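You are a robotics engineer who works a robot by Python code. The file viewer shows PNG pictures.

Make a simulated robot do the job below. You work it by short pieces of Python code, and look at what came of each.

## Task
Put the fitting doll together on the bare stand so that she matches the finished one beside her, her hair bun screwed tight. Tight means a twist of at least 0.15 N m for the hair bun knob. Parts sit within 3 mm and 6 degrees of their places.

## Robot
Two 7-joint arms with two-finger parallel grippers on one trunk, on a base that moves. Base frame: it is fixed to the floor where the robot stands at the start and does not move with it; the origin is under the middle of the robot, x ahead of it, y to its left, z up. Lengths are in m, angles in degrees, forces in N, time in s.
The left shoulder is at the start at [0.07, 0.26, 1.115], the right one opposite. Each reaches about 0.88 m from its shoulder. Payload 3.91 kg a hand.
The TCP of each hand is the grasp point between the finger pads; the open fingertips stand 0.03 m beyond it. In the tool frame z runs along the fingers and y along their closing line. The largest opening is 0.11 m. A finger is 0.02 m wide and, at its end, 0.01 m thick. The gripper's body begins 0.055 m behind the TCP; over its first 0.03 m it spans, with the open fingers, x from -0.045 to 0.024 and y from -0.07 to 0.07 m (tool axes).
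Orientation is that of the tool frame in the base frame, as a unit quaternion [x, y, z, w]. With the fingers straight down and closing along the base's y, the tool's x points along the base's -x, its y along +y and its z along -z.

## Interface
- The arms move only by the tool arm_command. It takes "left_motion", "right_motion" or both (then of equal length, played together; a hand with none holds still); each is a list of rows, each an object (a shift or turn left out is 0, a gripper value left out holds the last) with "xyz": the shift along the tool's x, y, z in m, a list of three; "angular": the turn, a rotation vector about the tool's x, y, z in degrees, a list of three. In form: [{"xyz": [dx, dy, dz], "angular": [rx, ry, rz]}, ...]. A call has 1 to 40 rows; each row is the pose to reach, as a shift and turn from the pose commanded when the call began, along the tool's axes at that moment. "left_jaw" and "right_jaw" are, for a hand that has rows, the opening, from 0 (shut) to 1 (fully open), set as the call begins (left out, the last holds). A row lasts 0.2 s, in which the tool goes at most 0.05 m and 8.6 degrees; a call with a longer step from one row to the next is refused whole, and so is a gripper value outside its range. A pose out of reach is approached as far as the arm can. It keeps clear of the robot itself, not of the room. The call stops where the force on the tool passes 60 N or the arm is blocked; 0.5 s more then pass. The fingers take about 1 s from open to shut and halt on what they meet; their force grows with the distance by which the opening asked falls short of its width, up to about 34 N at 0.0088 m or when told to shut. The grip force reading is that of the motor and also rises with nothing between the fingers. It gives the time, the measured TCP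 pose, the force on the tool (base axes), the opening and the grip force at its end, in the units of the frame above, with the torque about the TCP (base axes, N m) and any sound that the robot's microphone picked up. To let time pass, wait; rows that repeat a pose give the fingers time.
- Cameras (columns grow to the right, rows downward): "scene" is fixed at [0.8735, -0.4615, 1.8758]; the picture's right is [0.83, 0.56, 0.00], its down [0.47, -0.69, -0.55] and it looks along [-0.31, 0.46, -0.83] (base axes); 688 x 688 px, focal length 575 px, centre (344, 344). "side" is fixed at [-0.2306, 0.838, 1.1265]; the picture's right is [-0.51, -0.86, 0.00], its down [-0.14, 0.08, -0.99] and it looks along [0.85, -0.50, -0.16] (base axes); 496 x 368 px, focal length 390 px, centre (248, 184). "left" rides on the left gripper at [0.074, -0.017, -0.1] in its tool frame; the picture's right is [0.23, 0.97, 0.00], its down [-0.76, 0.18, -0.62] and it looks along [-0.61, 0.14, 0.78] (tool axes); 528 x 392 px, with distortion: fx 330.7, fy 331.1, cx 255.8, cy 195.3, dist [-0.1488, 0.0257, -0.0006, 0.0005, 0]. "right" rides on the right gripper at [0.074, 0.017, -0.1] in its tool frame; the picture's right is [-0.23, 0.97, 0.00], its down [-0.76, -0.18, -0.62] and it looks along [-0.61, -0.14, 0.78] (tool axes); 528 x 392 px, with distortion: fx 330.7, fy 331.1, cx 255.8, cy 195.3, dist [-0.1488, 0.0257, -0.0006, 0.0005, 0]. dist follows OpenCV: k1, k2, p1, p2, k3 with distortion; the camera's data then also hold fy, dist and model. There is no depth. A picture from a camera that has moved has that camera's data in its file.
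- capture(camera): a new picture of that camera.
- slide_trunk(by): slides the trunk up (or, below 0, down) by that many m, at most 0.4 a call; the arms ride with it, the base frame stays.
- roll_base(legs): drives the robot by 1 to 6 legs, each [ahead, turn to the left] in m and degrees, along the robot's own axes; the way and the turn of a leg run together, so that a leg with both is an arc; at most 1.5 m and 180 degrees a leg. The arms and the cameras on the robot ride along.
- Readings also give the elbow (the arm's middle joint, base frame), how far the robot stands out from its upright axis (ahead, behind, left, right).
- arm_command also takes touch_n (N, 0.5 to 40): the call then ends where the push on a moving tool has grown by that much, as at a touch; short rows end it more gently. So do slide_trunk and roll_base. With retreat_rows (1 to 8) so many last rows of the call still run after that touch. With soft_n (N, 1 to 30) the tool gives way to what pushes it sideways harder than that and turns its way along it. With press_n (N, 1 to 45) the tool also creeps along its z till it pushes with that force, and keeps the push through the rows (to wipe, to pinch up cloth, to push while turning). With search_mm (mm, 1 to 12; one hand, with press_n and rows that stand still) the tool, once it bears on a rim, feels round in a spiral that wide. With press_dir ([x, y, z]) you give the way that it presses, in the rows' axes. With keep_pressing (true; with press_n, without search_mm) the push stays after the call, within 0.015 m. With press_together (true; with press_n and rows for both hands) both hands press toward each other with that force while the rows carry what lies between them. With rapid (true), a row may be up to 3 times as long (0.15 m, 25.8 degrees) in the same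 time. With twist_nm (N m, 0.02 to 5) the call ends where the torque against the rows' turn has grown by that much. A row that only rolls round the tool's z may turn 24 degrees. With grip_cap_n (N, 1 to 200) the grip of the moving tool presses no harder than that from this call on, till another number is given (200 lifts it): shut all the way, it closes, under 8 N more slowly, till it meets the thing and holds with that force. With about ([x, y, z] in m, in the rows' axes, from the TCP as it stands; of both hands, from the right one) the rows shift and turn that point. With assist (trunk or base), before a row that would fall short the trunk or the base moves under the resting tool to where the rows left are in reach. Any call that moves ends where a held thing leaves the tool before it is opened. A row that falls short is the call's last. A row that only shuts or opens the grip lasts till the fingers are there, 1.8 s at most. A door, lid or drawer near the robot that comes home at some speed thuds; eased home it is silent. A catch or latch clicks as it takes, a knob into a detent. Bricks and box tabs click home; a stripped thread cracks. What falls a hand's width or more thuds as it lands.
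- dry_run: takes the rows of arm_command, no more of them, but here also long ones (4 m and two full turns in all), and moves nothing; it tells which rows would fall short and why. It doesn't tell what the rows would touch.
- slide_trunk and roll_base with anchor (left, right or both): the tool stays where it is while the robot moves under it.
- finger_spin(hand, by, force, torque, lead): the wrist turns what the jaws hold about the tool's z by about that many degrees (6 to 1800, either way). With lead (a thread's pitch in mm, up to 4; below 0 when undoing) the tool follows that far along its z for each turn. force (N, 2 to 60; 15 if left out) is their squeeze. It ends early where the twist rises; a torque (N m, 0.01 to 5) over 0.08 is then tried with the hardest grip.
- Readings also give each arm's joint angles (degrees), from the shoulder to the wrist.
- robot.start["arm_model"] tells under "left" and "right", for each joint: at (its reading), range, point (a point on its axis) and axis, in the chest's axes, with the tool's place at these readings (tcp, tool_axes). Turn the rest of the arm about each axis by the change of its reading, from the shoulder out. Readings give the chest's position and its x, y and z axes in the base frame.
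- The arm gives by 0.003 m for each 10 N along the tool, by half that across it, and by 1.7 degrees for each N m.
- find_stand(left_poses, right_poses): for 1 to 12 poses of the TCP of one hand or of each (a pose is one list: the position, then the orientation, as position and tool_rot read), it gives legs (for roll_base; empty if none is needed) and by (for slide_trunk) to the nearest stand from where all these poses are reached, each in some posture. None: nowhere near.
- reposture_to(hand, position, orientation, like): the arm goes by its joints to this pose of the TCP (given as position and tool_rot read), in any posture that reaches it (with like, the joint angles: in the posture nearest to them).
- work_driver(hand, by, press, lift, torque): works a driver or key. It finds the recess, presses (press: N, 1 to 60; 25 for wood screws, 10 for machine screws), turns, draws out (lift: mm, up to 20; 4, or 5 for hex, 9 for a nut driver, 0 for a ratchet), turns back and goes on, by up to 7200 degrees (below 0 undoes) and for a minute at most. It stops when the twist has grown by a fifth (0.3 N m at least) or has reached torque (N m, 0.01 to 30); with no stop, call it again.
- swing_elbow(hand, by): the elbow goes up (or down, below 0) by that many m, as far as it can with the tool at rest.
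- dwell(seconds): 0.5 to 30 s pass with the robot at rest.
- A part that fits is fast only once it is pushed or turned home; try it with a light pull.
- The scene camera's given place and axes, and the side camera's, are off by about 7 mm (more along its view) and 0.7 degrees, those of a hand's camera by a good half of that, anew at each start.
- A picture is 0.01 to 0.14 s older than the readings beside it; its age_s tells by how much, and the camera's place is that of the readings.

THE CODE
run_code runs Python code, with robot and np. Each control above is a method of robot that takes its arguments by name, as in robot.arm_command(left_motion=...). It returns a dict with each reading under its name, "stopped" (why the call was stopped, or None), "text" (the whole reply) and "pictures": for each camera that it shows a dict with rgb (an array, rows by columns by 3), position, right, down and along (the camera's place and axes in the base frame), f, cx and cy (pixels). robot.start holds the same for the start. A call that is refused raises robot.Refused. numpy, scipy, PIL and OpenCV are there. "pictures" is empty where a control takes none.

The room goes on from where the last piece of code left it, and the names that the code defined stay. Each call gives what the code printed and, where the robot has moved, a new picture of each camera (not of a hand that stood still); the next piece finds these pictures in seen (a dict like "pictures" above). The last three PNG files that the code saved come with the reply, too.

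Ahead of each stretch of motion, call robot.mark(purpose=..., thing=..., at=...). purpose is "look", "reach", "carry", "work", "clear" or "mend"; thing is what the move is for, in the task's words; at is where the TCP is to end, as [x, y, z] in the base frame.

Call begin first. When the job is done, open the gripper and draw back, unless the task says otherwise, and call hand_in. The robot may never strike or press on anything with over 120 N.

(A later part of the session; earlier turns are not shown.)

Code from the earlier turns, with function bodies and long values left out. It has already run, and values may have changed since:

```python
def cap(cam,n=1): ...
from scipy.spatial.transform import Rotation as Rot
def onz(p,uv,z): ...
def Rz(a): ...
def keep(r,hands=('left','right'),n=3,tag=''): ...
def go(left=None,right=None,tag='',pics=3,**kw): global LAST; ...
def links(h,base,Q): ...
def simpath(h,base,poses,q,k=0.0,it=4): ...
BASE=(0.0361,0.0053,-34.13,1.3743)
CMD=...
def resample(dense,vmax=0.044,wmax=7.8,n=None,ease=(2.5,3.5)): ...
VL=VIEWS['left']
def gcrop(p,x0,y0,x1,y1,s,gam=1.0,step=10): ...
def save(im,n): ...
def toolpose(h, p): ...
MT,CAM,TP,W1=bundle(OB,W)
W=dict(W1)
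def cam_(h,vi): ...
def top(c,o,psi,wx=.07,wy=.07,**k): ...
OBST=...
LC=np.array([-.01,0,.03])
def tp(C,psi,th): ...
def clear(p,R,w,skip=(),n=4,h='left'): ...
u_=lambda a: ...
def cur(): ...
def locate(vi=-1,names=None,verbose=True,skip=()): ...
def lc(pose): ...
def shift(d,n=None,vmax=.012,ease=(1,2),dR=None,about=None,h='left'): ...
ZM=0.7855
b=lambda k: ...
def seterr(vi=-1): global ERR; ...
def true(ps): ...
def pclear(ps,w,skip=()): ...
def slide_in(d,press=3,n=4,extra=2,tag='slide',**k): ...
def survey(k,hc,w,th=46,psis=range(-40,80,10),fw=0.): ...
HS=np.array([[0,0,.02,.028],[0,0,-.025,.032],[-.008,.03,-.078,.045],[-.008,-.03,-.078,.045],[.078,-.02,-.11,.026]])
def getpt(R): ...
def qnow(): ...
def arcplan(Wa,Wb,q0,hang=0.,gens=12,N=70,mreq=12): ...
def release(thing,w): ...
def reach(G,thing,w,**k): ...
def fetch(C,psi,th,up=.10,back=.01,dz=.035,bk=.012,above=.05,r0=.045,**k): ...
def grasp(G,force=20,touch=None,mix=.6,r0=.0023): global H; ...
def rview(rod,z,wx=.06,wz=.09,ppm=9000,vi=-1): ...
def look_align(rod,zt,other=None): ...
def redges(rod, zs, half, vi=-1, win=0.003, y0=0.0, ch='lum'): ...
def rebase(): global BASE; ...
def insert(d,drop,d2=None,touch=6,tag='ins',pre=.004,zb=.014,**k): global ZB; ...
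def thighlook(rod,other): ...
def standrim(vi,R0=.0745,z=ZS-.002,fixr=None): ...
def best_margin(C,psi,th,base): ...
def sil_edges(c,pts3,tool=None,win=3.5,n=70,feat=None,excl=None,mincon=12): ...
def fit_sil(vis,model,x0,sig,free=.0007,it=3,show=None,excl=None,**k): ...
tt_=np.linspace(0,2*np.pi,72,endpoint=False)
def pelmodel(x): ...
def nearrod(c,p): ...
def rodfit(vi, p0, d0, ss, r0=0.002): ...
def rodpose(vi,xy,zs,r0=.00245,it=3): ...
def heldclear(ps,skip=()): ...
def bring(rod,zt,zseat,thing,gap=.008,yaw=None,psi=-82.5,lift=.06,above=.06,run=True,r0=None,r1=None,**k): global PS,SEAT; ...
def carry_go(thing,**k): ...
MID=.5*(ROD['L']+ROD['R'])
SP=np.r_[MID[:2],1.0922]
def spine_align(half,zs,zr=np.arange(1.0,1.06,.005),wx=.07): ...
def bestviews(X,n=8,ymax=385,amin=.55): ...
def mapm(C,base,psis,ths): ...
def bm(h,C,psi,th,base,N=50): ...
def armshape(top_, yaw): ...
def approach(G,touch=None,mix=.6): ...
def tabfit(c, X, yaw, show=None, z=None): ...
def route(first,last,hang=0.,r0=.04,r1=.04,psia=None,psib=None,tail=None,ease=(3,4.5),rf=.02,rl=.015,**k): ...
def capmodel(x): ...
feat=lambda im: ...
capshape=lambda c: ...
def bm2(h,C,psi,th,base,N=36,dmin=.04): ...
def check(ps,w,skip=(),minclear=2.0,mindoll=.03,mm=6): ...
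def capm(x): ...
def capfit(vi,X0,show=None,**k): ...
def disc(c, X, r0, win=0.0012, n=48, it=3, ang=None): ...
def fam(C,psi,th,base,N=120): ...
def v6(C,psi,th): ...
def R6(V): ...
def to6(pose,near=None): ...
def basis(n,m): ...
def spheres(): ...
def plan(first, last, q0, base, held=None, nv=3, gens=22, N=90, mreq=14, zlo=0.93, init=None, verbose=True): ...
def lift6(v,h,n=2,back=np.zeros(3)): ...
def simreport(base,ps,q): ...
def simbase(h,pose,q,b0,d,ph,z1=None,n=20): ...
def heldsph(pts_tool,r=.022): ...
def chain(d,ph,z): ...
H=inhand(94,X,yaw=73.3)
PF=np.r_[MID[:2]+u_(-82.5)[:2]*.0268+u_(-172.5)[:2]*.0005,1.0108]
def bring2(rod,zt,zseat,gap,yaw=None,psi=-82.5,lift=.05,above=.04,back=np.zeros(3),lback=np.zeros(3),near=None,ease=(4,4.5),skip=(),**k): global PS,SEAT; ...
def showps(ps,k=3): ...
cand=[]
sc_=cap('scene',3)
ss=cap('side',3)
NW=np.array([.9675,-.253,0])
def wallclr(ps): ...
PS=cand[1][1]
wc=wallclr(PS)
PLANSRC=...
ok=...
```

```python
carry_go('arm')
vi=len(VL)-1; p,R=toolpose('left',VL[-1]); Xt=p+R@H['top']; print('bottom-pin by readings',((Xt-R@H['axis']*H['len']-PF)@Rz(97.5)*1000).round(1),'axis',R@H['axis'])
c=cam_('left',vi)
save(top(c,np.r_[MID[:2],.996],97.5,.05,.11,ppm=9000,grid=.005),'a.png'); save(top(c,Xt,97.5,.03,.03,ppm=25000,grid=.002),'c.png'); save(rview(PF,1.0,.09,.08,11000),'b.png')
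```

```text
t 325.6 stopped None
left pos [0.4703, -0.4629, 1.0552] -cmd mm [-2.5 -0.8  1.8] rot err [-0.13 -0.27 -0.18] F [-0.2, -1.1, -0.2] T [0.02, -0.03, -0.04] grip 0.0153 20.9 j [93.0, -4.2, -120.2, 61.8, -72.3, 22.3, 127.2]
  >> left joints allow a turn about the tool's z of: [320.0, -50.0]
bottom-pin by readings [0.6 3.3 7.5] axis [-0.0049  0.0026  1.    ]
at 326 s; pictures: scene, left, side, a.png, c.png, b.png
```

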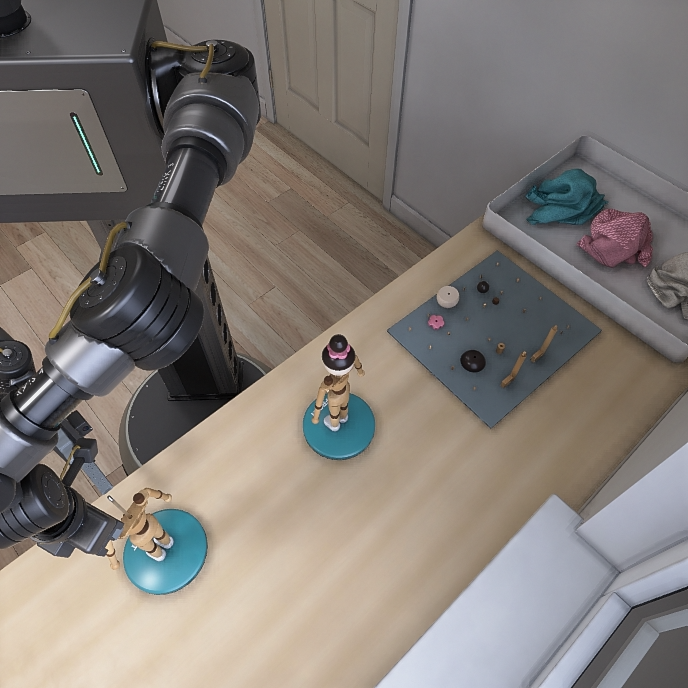

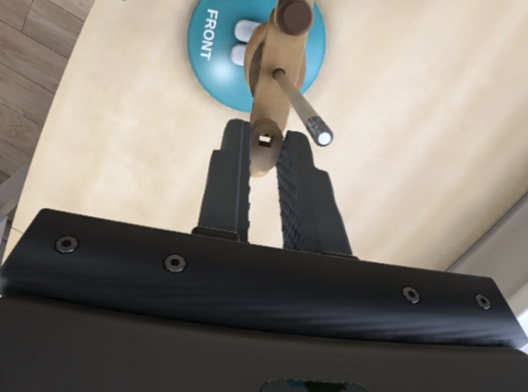

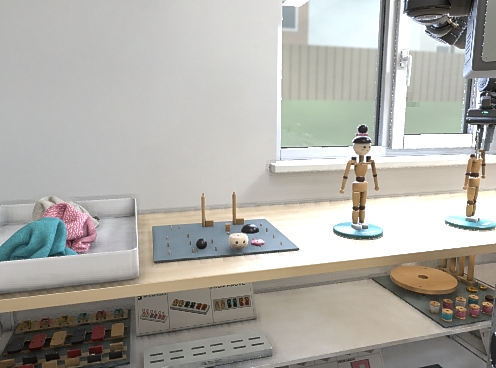

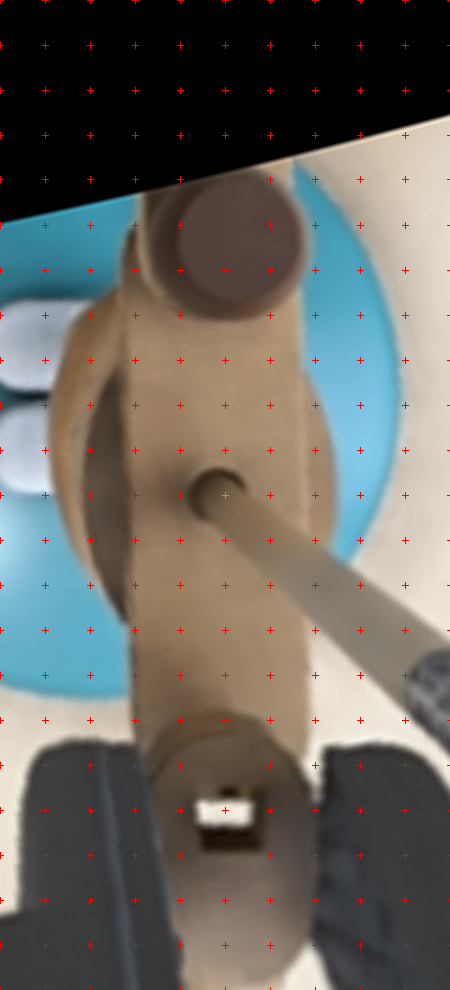

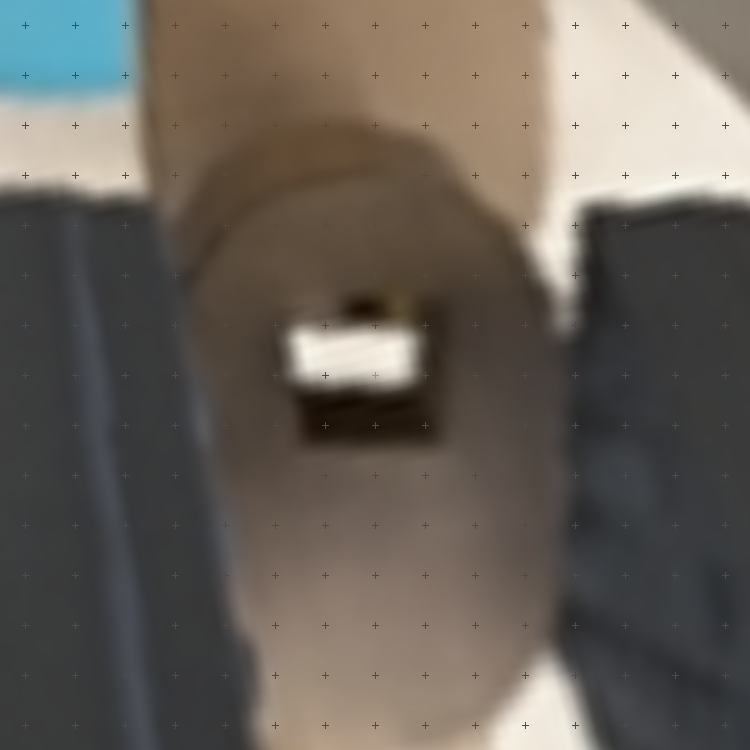

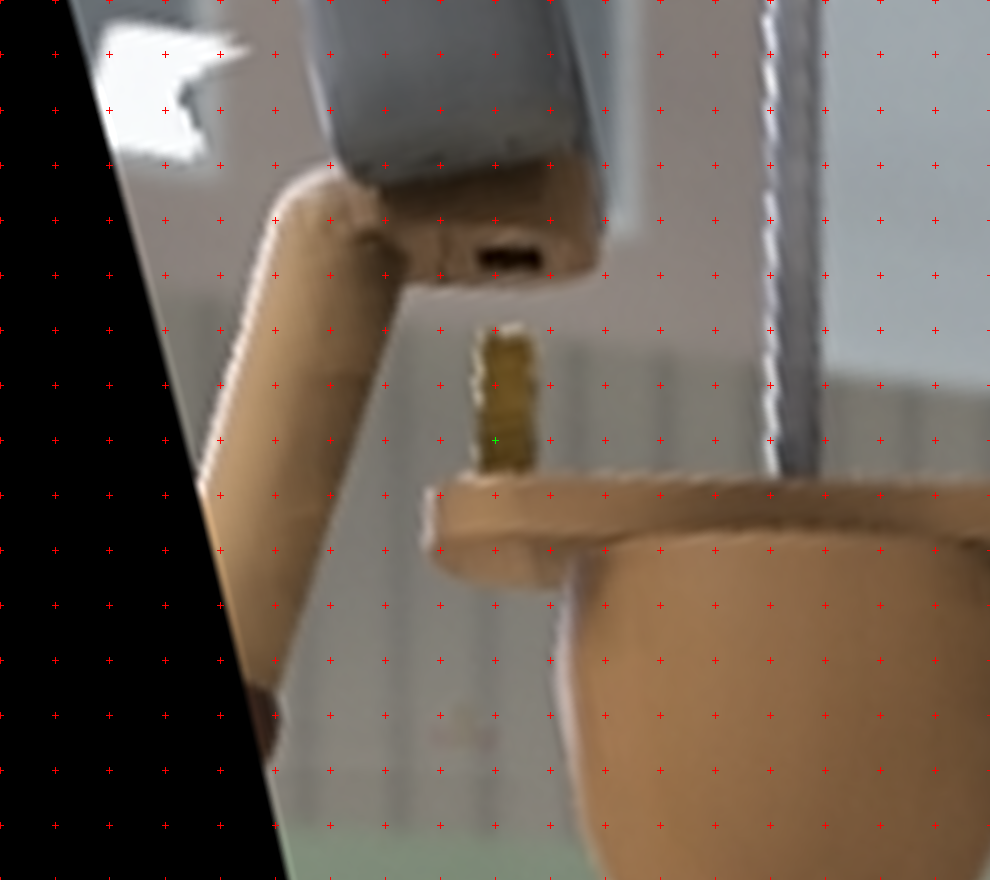

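```python
d=.0035*u_(7.5)+.0003*u_(-82.5)-[0,0,.0042]
r=go(shift(d,n=4,ease=(1,2)),tag='alignF',pics=5); keep(r,['right'],3,'alignF')
vi=len(VL)-1; p,R=toolpose('left',VL[-1]); Xt=p+R@H['top']; print('bottom-pin by readings',((Xt-R@H['axis']*H['len']-PF)@Rz(97.5)*1000).round(1),'axis',R@H['axis'])
c=cam_('left',vi)
save(top(c,np.r_[MID[:2],.996],97.5,.05,.11,ppm=9000,grid=.005),'a.png'); save(top(c,Xt,97.5,.02,.02,ppm=40000,grid=.002,gam=.7),'c.png'); save(rview(PF,1.005,.06,.05,14000),'b.png'); print(CAM['right',5]['position'])
```

```text
t 326.7 stopped None
left pos [0.4762, -0.4613, 1.0486] -cmd mm [-0.1  0.7 -0.6] rot err [-0.13 -0.27 -0.18] F [-0.3, 0.2, -0.1] T [-0.01, 0.0, -0.04] grip 0.0153 19.7 j [92.5, -4.0, -120.6, 61.2, -72.0, 22.2, 126.6]
  >> left joints allow a turn about the tool's z of: [310.0, -50.0]
bottom-pin by readings [ 1.  -2.5  1.8] axis [-0.0049  0.0036  1.    ]
[ 0.2221 -0.451   0.9294]
at 327 s; pictures: scene, left, side, a.png, c.png, b.png
```

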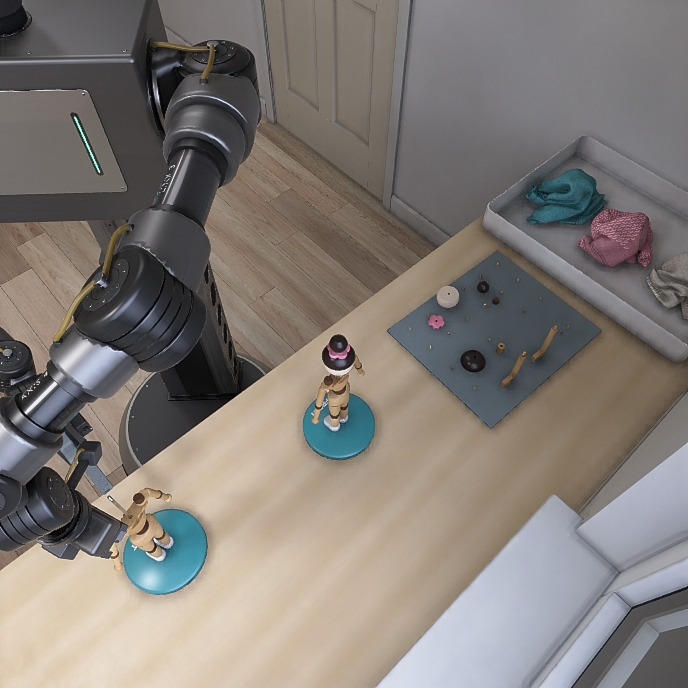

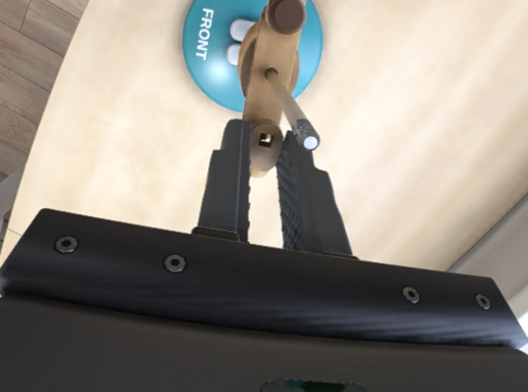

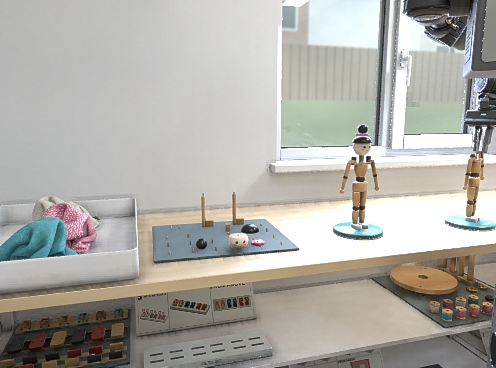

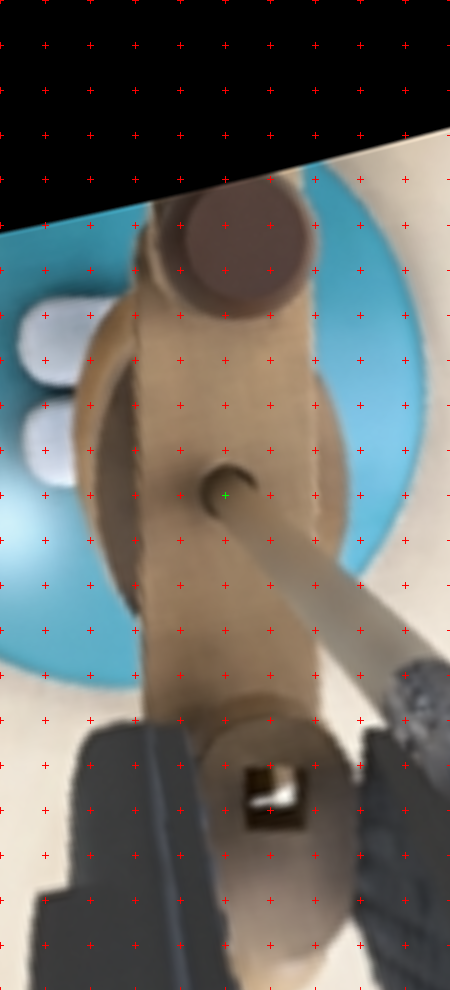

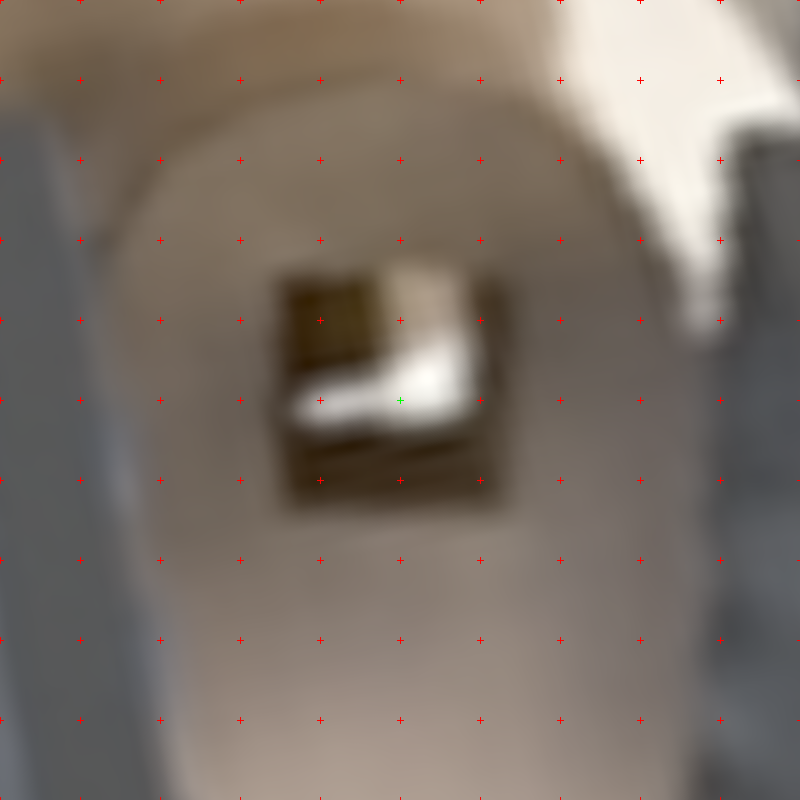

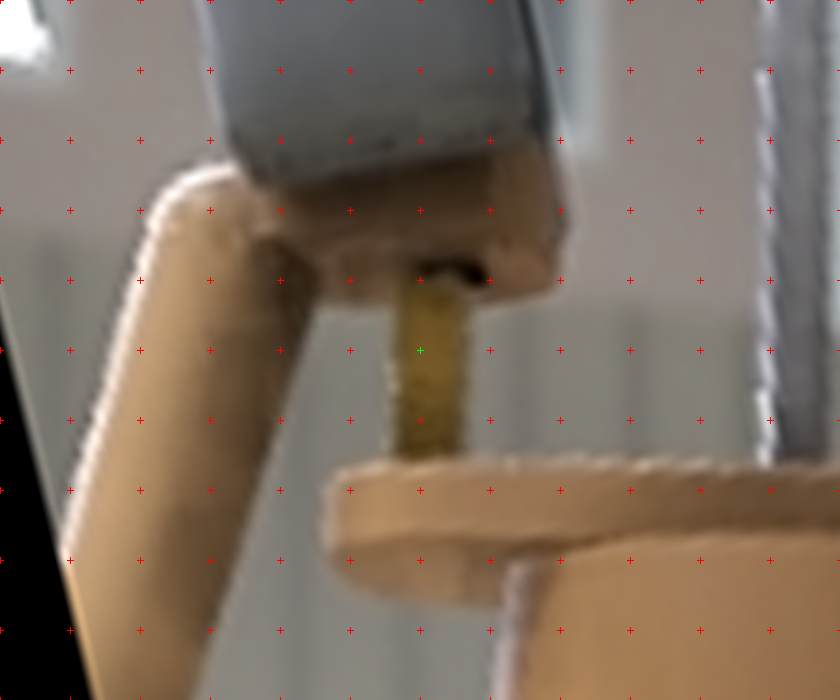

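```python
d=-.0013*u_(7.5)+.0008*u_(-82.5)
r=insert(d,.0165,touch=5,pre=0.)
vi=len(VL)-1; p,R=toolpose('left',VL[-1]); Xt=p+R@H['top']; c=cam_('left',vi)
save(top(c,np.r_[MID[:2],.996],97.5,.05,.11,ppm=8000,grid=.005),'a.png'); save(rview(PF,1.0,.08,.06,12000),'b.png')
```

```text
t 328.5 stopped None
left pos [0.4739, -0.4628, 1.0328] -cmd mm [-1.3  0.2  0.1] rot err [-0.13 -0.27 -0.18] F [1.1, -1.7, 0.5] T [-0.03, -0.03, -0.02] grip 0.0153 20.2 j [91.6, -4.9, -122.4, 60.4, -70.0, 22.5, 127.2]
  >> left joints allow a turn about the tool's z of: [310.0, -50.0]
top [ 0.4728 -0.4549  1.0046] bottom z 0.9966 axis [-0.0024  0.0026  1.    ]
yaw 96.80585995628323
at 328 s; pictures: scene, left, side, a.png, b.png
```

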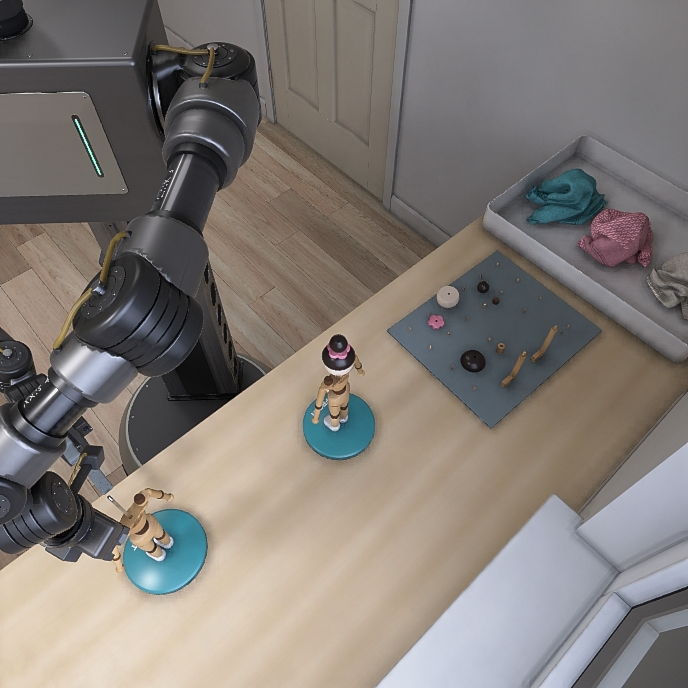

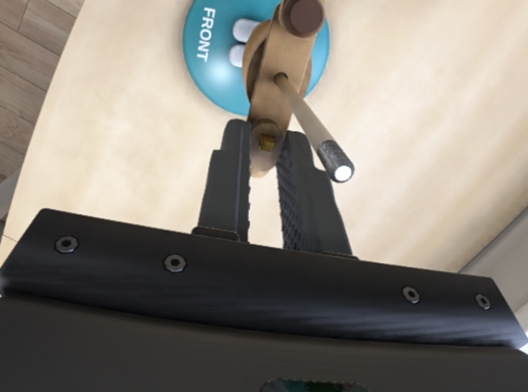

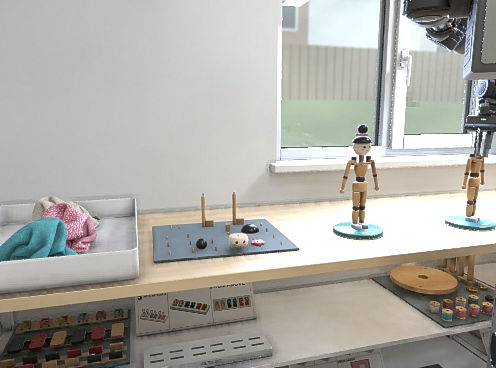

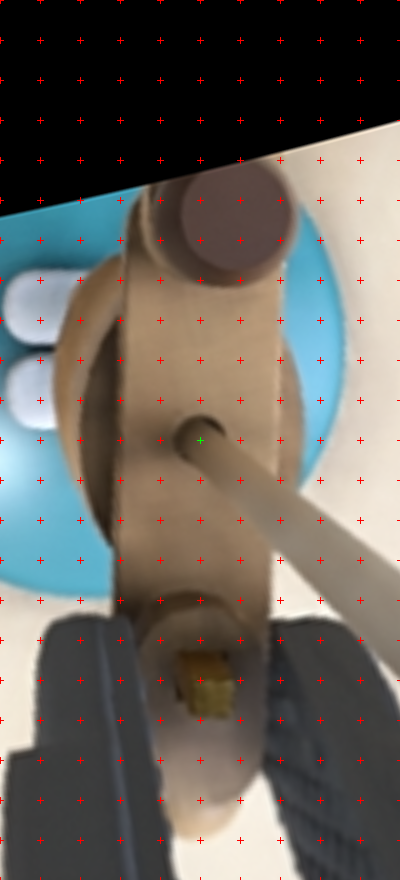

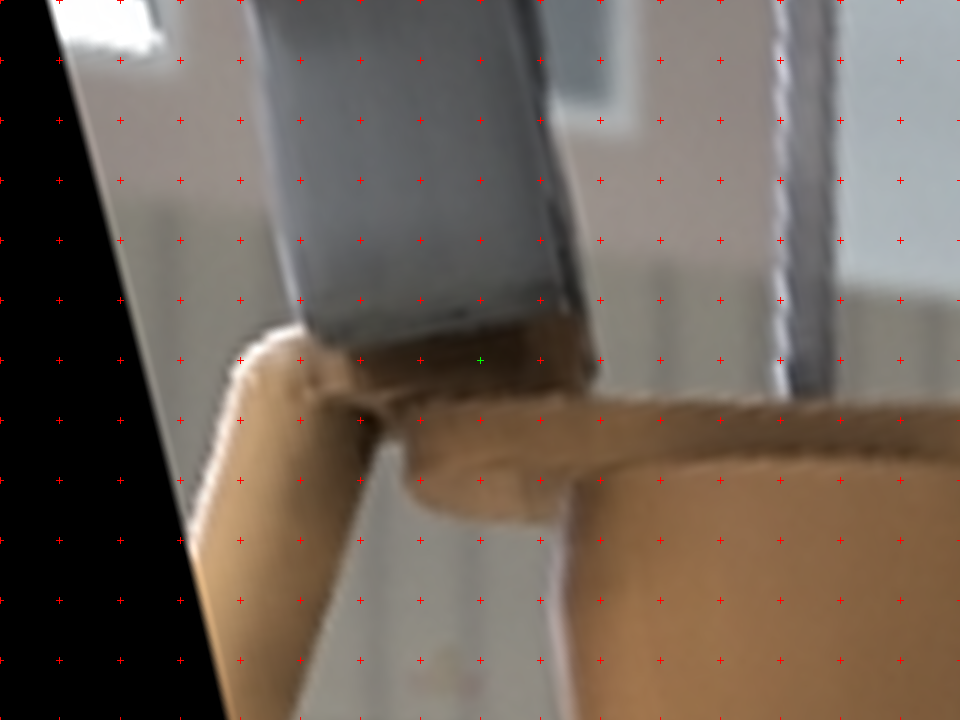

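```python
r=release('arm',.027); keep(r,['right'],3,'arm F on')
OBST['S_armF']=armshape(np.r_[PF[:2],1.004],-82.5)
save(rview(SP,.98,.14,.1,7000),'b.png')
for th in (10,20): print(th); 
for psi in range(-20,121,20):
    print(psi,[(clear(*tp(b('capA')+[0,0,.004],psi,th),.026,skip=('capA',),n=1),bm2('left',b('capA')+[0,0,.004],psi,th,BASE)) for th in (12,)],[(clear(*tp(np.r_[PF[:2],1.008]-u_(psi)*.009,psi,th),.024,skip=('S_armF','S_chest'),n=1),bm2('left',np.r_[PF[:2],1.008],psi,th,BASE)) for th in (0,12,)])
for psi,th in ((-82.5,46),(-82.5,50),(-30,30),(0,30),(-20,40)):
    print(psi,th,clear(*tp(np.r_[PF[:2],1.008],psi,th),.024,skip=('S_armF','S_chest'),n=2),bm2('left',np.r_[PF[:2],1.008],psi,th,BASE),bm2('left',np.r_[PF[:2],1.05],psi,th,BASE))
```

```text
t 329.1 stopped None
left pos [0.473, -0.4617, 1.0324] -cmd mm [-2.2  1.3 -0.3] rot err [-0.06 -0.19 -0.18] F [-0.5, -0.3, 0.7] T [-0.02, -0.02, 0.04] grip 0.0275 0.1 j [91.4, -5.0, -122.5, 60.2, -70.1, 22.7, 127.1]
  >> left joints allow a turn about the tool's z of: [310.0, -50.0]
10
20
-20 [([(8.1, 'pB', 2)], 41)] [([(1.0, 'S_pelvis', 3)], 23), ([(-5.4, 'S_pelvis', 4)], 21)]
0 [([(4.6, 'pB', 2)], 42)] [([(-3.4, 'S_pelvis', 4)], 24), ([(-2.4, 'S_pelvis', 3)], 19)]
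20 [([(2.9, 'pB', 2)], 48)] [([(-3.7, 'S_pelvis', 4)], 22), ([(0.3, 'S_pelvis', 3)], 14)]
40 [([(-1.5, 'pB', 2)], 53)] [([(1.9, 'S_pelvis', 3)], 22), ([(2.6, 'S_pelvis', 2)], 15)]
60 [([(4.1, 'pB', 2)], 53)] [([(2.0, 'S_pelvis', 0)], 20), ([(9.2, 'S_pelvis', 2)], 15)]
80 [([(7.5, 'bun', 2)], 46)] [([(2.0, 'S_pelvis', 0)], 22), ([(13.9, 'S_pelvis', 2)], 16)]
100 [([(2.7, 'bun', 2)], 47)] [([(2.0, 'S_pelvis', 0)], 23), ([(17.3, 'S_pelvis', 5)], 12)]
120 [([(2.9, 'bun', 2)], 42)] [([(2.0, 'S_pelvis', 0)], 23), ([(12.2, 'S_pelvis', 5)], 19)]
-82.5 46 [(8.8, 'S_pelvis', 0), (30.4, 'S_capN', 3)] 32 28
-82.5 50 [(9.6, 'S_pelvis', 3), (27.7, 'S_capN', 3)] 31 27
-30 30 [(-7.3, 'S_pelvis', 3), (26.4, 'S_capN', 3)] 14 15
0 30 [(-2.4, 'S_pelvis', 3), (25.0, 'S_capN', 2)] 5 7
-20 40 [(-4.9, 'S_pelvis', 3), (22.8, 'S_capN', 3)] 6 4
at 329 s; pictures: scene, left, side, b.png
```

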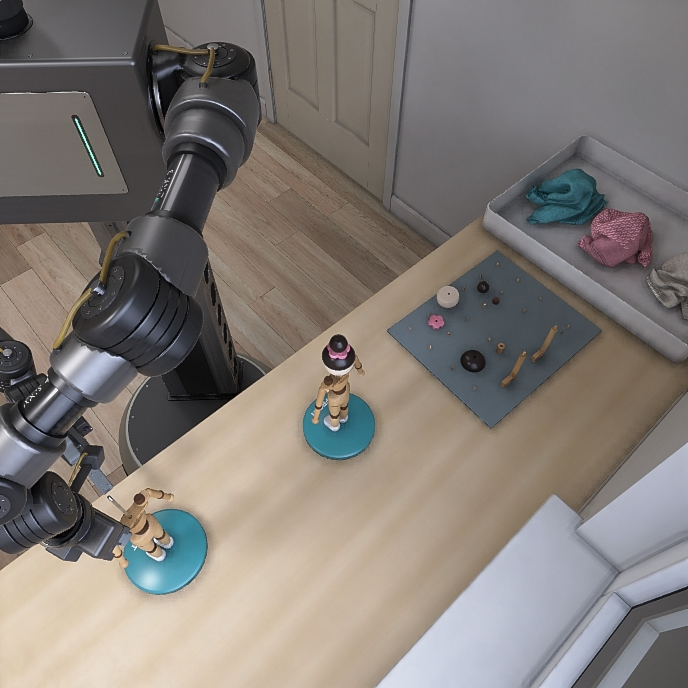

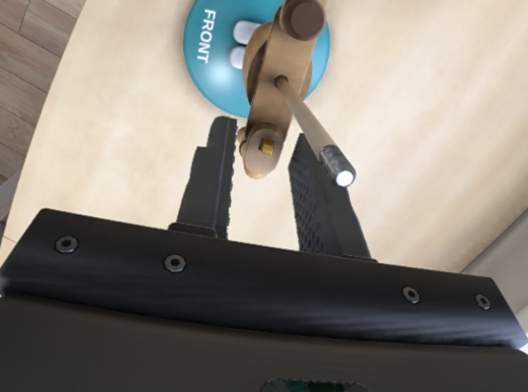

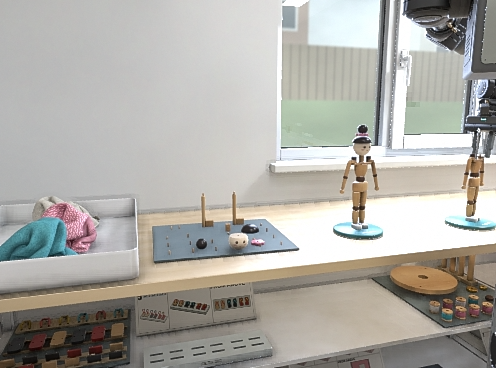

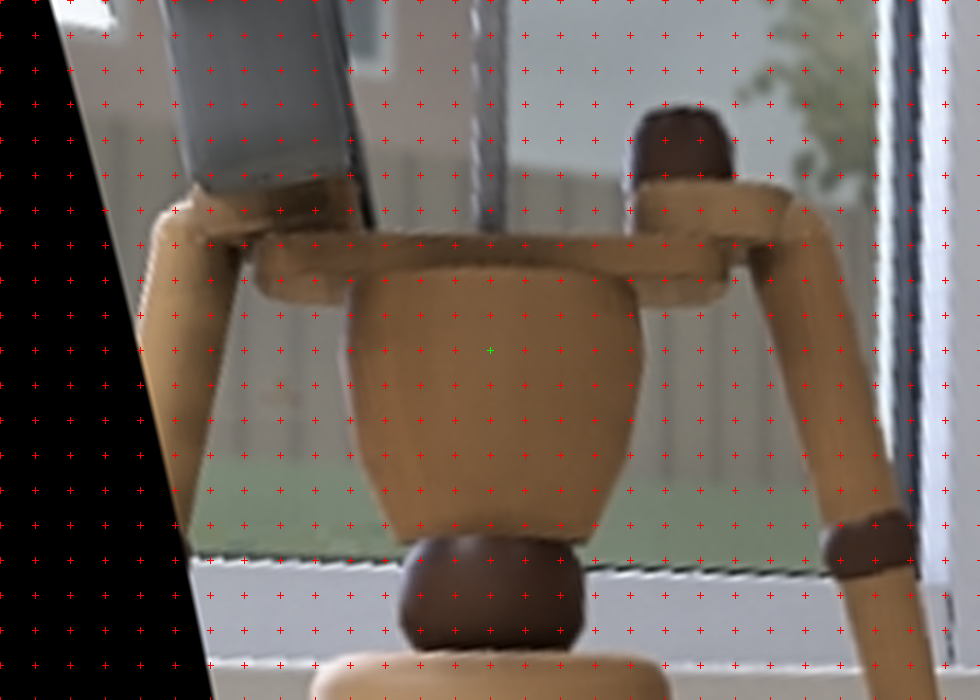

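```python
def bunm(x):
    cx,cy,r,h=x; return np.vstack([np.c_[cx+r*k*np.cos(tt_),cy+r*k*np.sin(tt_),np.full(72,ZM+h*z)] for k,z in ((.6,0),(.85,.16),(1,.42),(.97,.6),(.8,.82),(.45,1))])
print(bestviews(W['bun'],10))
for psi in range(55,100,5):
    print(psi,clear(*tp(b('capA')+[0,0,.004]-u_(psi)*.005,psi,12),.025,n=3))
ERR=np.array([-.0015,.0008,0]); ERRM=np.array([.002,.0003,.0012])
def reach2(G,w,first,dz=.035,above=.05,aback=np.zeros(3),near=None,ease=(3,4.5),**k):
    global PS
    g6=v6(G['C']+[0,0,dz]-ERRM,G['psi'],G['th'])
    dn=plan(first,lift6(g6,above,back=aback)[::-1],qnow(),BASE,**k); PS=resample(dn,ease=ease); simreport(BASE,PS+[tp(G['C'],G['psi'],G['th'])],qnow()); showps(PS,4); print(wallclr(PS)); return check(PS,w)
PSI=75; G=dict(k='capA',C=b('capA')+[0,0,.004]-u_(PSI)*.005,psi=PSI,th=12,w=.0255,fov=.04)
print(reach2(G,.0275,lift6(to6(cur()),.035,back=u_(-60)*.02),gens=28,lean=.01,mreq=13,zlo=.94,init=np.array([[.68,-.30,.98,95,-20,-10],[.79,0.0,.93,90,-10,-40],[.77,.25,.95,80,0,-10]],float)))
```

```text
[(0.178, 71, 61, -11), (0.178, 72, 61, -11), (0.181, 6, 73, -65), (0.19, 30, 53, 113), (0.191, 29, 53, 113), (0.221, 28, 58, 119), (0.229, 70, 67, -20), (0.339, 76, 54, -36), (0.46, 0, 59, -149), (0.612, 1, 67, -149)]
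55 [(5.0, 'capA', 5), (7.7, 'bun', 2), (7.7, 'pB', 2)]
60 [(4.9, 'capA', 5), (7.9, 'bun', 2), (9.1, 'pB', 2)]
65 [(4.9, 'capA', 2), (8.4, 'bun', 2), (10.3, 'pB', 2)]
70 [(5.0, 'capA', 2), (8.6, 'bun', 2), (11.5, 'pB', 2)]
75 [(4.9, 'capA', 5), (8.5, 'bun', 2), (12.8, 'pB', 2)]
80 [(4.9, 'capA', 2), (8.0, 'bun', 2), (14.3, 'pB', 2)]
85 [(5.0, 'capA', 2), (7.2, 'bun', 2), (15.9, 'pB', 2)]
90 [(4.9, 'capA', 5), (6.2, 'bun', 2), (17.6, 'pB', 2)]
95 [(4.9, 'capA', 2), (5.2, 'bun', 2), (16.0, 'pB', 5)]
vias [[0.65, -0.32, 0.94, 102.01, -22.99, -2.95], [0.78, 0.09, 0.9, 91.44, -26.8, -34.09], [0.74, 0.28, 0.89, 86.15, -3.29, -21.21]] cost 1.5 pen 0.04
31 rows, margins [13, 13, 16, 19, 23, 26, 28, 28, 27, 26, 25, 24, 23, 22, 21, 20, 20, 21, 22, 24, 21, 19, 17, 16, 17, 17, 15, 12, 12, 12, 12] doll 0.116 err 0.0 end [  19.   74. -135.   55.   15.   11.   57.]
[[0.478, -0.471, 1.012, 96.999, 9.976], [0.571, -0.402, 0.986, 99.541, 12.616], [0.658, -0.273, 0.941, 99.853, 22.497], [0.716, -0.121, 0.918, 96.819, 30.827], [0.756, 0.04, 0.904, 92.642, 36.774], [0.756, 0.209, 0.896, 87.968, 28.184], [0.732, 0.363, 0.882, 79.43, 1.552], [0.726, 0.421, 0.828, 75.0, 12.0]] max lean 37.0
(np.float64(0.113), np.float64(0.127), 'elbow top', np.float64(1.47))
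30 rows; margin 12.0 err 0.0 doll: arm 0.116 hand 64.7 end [  25.   81. -135.   63.   11.    9.   50.] [((10.4, 2), 'S_armF'), ((11.5, 2), 'S_chest'), ((13.7, 0), 'S_pelvis'), ((19.3, 2), 'bun')] every row is in reach
True
at 329 s; pictures: scene, side
```

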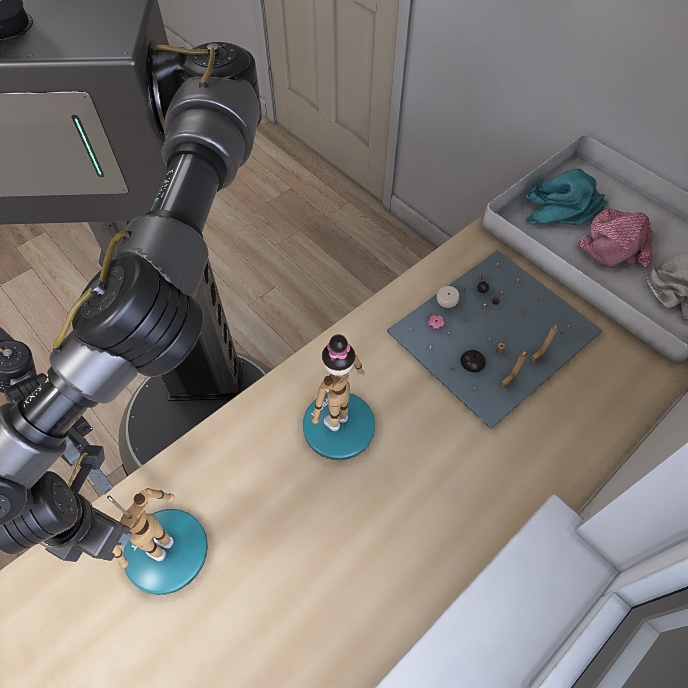

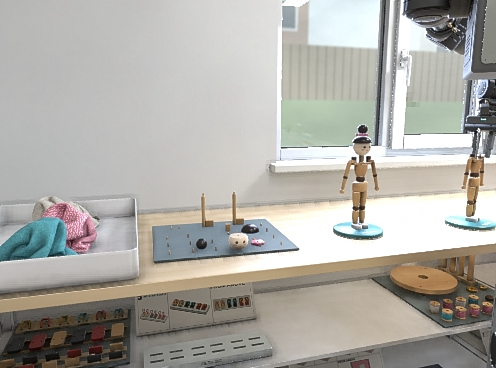

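```python
def smooth(ps,tau=.16):
    P=[CMD['left']]+list(ps)+[ps[-1]]*2; p,R=P[0]; out=[]
    for (a,Ra),(b_,Rb) in zip(P[:-1],P[1:]):
        for u in (.25,.5,.75,1):
            t=a+(b_-a)*u; Rt=Ra@Rot.from_rotvec(Rot.from_matrix(Ra.T@Rb).as_rotvec()*u).as_matrix(); k=1-np.exp(-.05/tau)
            p=p+(t-p)*k; R=R@Rot.from_rotvec(Rot.from_matrix(R.T@Rt).as_rotvec()*k).as_matrix(); out.append((p,R))
    return out
print(np.round([(lc(x)[0]-cur()[0])*1000 for x in PS[:5]]).tolist()); pc=pclear(smooth(PS),.0275); print(pc)
if pc[0][0][0]>4:
    robot.mark(purpose='reach',thing='shoulder cap',at=[float(x) for x in tp(G['C'],PSI,12)[0]])
    r=go(PS,tag='precapA',pics=5); locate(); seterr(); keep(r,['right'],3,'away'); vi=len(VL)-1
    X=capfit(vi,W['capA']); print((X-W['capA'])*1000,disc(cam_('left',vi),X,.006))
    save(top(cam_('left',vi),X,PSI,.06,.06,ppm=12000,grid=.005,gam=.7),'a.png')
```

```text
[[2.0, -3.0, 11.0], [12.0, -9.0, 27.0], [40.0, 14.0, 15.0], [68.0, 39.0, 0.0], [95.0, 65.0, -15.0]]
[((5.5, 5), 'S_armF'), ((9.1, 5), 'S_chest'), ((12.4, 0), 'S_pelvis'), ((19.7, 2), 'bun')]
t 335.4 stopped None
left pos [0.7297, 0.4243, 0.8556] -cmd mm [3.  0.1 0.9] rot err [-0.22 -0.02 -0.12] F [0.7, -0.4, 0.0] T [0.01, 0.0, 0.0] grip 0.0275 0.1 j [15.2, 81.5, -120.8, 62.5, 7.2, 10.2, 46.5]
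  >> left joints allow a turn about the tool's z of: [220.0, -130.0]
view 99 shift [0. 0. 0.] [0. 0. 0.] true-cmd [2.7 0.4 0.6] [-0.3  -0.08 -0.12] {}
fit [0.7288 0.425  0.0004] +- [0.0001 0.     0.    ] offs [-0. -0.] n [53] med 0.35
[-0.2727 -0.9103  0.    ] (array([0.7289, 0.425 , 0.7965]), np.float64(0.006103217751319101), np.float64(0.0695555442506695), 48)
at 335 s; pictures: scene, left, side, a.png
```

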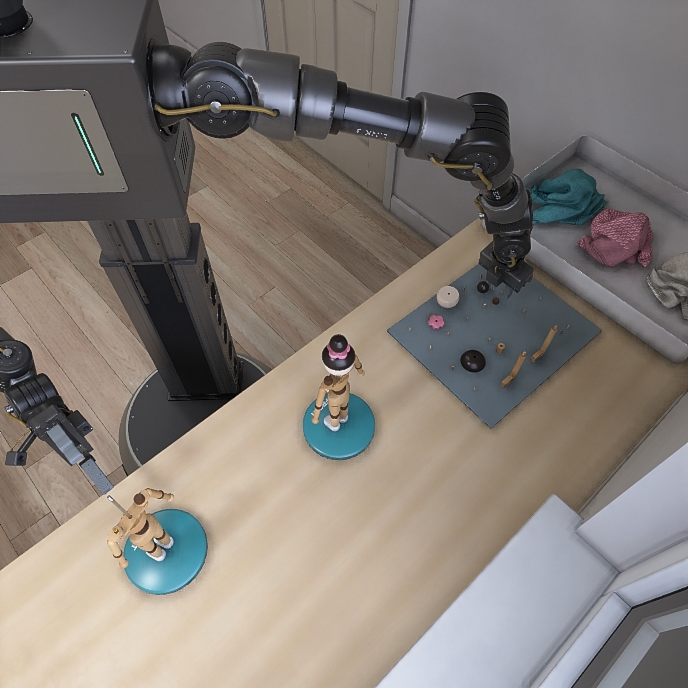

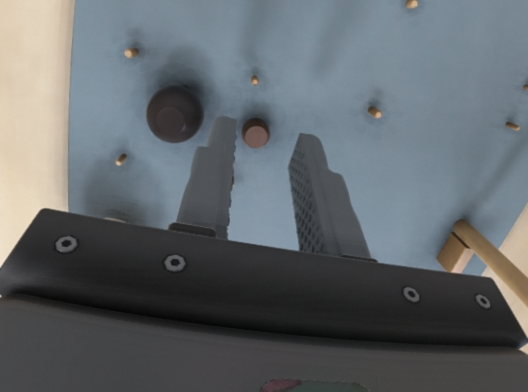

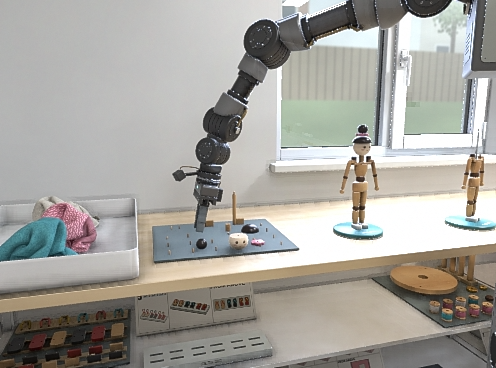

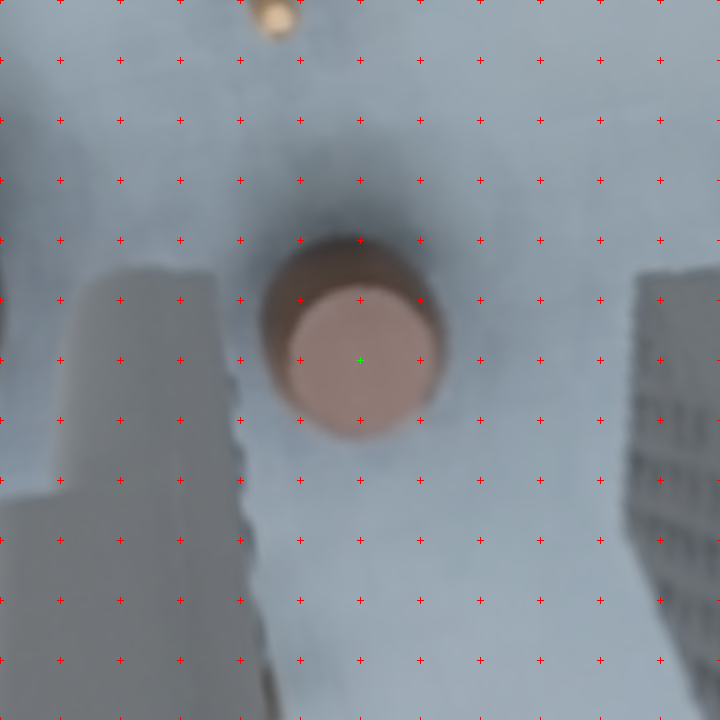

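```python
W['capA']=np.array([.7289,.4250,ZM+.011]); OBST['capA']=capshape(b('capA')); G['C']=b('capA')+[0,0,.004]-u_(PSI)*.005+u_(PSI+90)*.0004; G['w']=.0275
ERRM=np.array([.002,.0005,.0011])
if approach(G,mix=.35):
    vi=len(VL)-1; X,r_,e_,n_=disc(cam_('left',vi),W['capA'],.0061); p,R=TP['left',vi]; print(X,r_,e_,'corner - cap foot',((p+R@LC-X+[0,0,.011])@Rz(PSI)*1000).round(2),'in tool',(R.T@(X-p)*1000).round(2))
    save(top(cam_('left',vi),X,PSI,.04,.04,ppm=16000,grid=.004,gam=.7),'a.png')
```

```text
5 [((6.2, 2), 'capA'), ((7.3, 2), 'bun'), ((14.1, 2), 'pB'), ((22.2, 2), 'pA_heel')]
t 336.7 stopped None
left pos [0.7279, 0.4222, 0.8216] -cmd mm [ 2.  -1.   1.6] rot err [-0.31 -0.1   0.03] F [0.4, 0.0, -0.1] T [-0.01, 0.02, 0.01] grip 0.0275 0.0 j [10.7, 75.3, -119.8, 54.7, 9.7, 11.5, 50.7]
  >> left joints allow a turn about the tool's z of: [230.0, -140.0]
view 100 shift [0. 0. 0.] [0. 0. 0.] true-cmd [ 2.  -0.3  1.6] [-0.23 -0.17 -0.06] {}
[0.7292 0.4243 0.7965] 0.006034873918195818 0.040925097856974076 corner - cap foot [-5.29  0.84  4.7 ] in tool [-3.53  0.86 24.93]
at 337 s; pictures: scene, left, side, a.png
```

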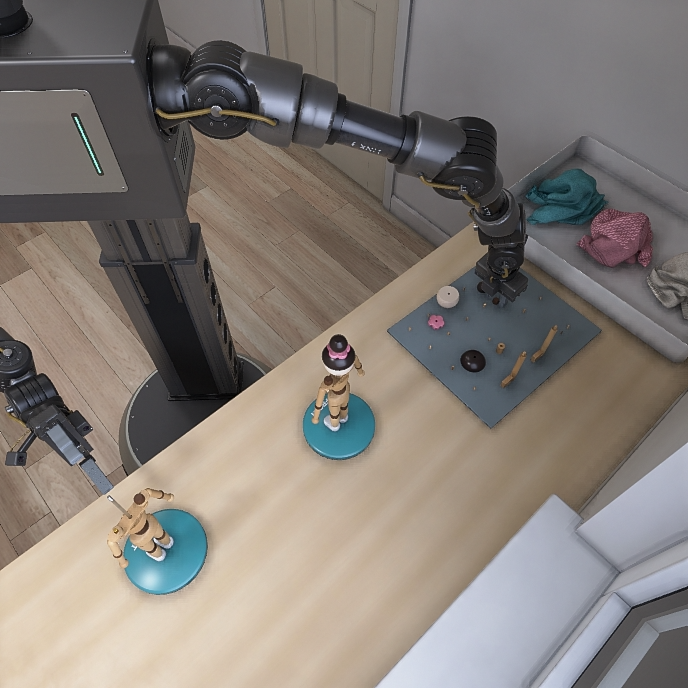

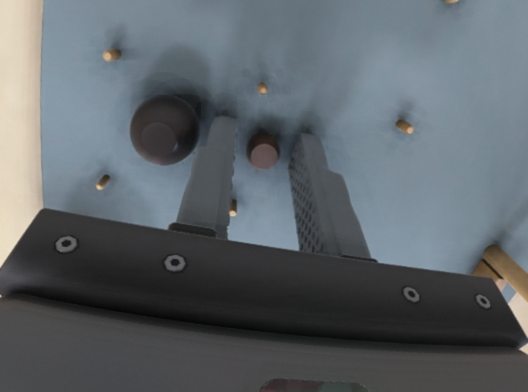

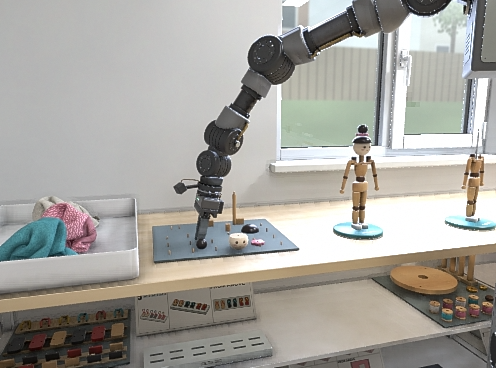

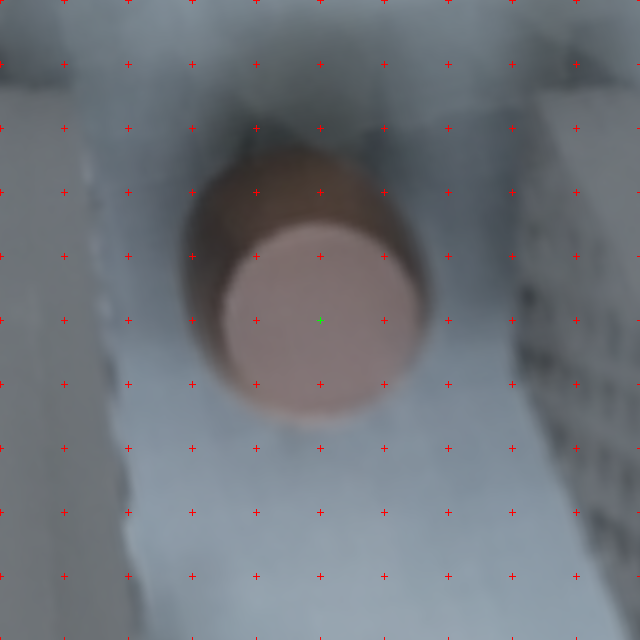

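```python
d=u_(PSI-90)*.0004-[0,0,.0009]; p,R=CMD['left']
r=go([(p+d,R)]*1,tag='gripcapA',left_jaw=0,grip_cap_n=7,pics=5); locate(); seterr(); vi=len(VL)-1
X2,r_,e_,n_=disc(cam_('left',vi),X,.0061,ang=np.arange(-140,100,6)); p,R=TP['left',vi]; print(X2,r_,e_,'corner - cap foot',((p+R@LC-X2+[0,0,.011])@Rz(PSI)*1000).round(2),'in tool',(R.T@(X2-p)*1000).round(2))
save(np.hstack([top(cam_('left',i),X,PSI,.03,.03,ppm=20000,grid=.003,gam=.6) for i in (vi-1,vi)]),'a.png')
```

```text
t 338.0 stopped None
left pos [0.7292, 0.4247, 0.8197] -cmd mm [2.9 1.6 0.6] rot err [-0.22 -0.03  0.04] F [-0.4, -0.6, -0.4] T [-0.02, 0.02, -0.02] grip 0.0155 9.6 j [10.3, 74.9, -119.7, 54.0, 9.9, 11.9, 50.9]
  >> left joints allow a turn about the tool's z of: [230.0, -140.0]
view 101 shift [0. 0. 0.] [0. 0. 0.] true-cmd [2.2 2.3 0. ] [-0.16 -0.15  0.01] {}
[0.7291 0.4238 0.7965] 0.006327232984196384 0.3834021890310405 corner - cap foot [-2.16  0.94  2.22] in tool [-6.08  0.97 21.86]
at 338 s; pictures: scene, left, side, a.png
```

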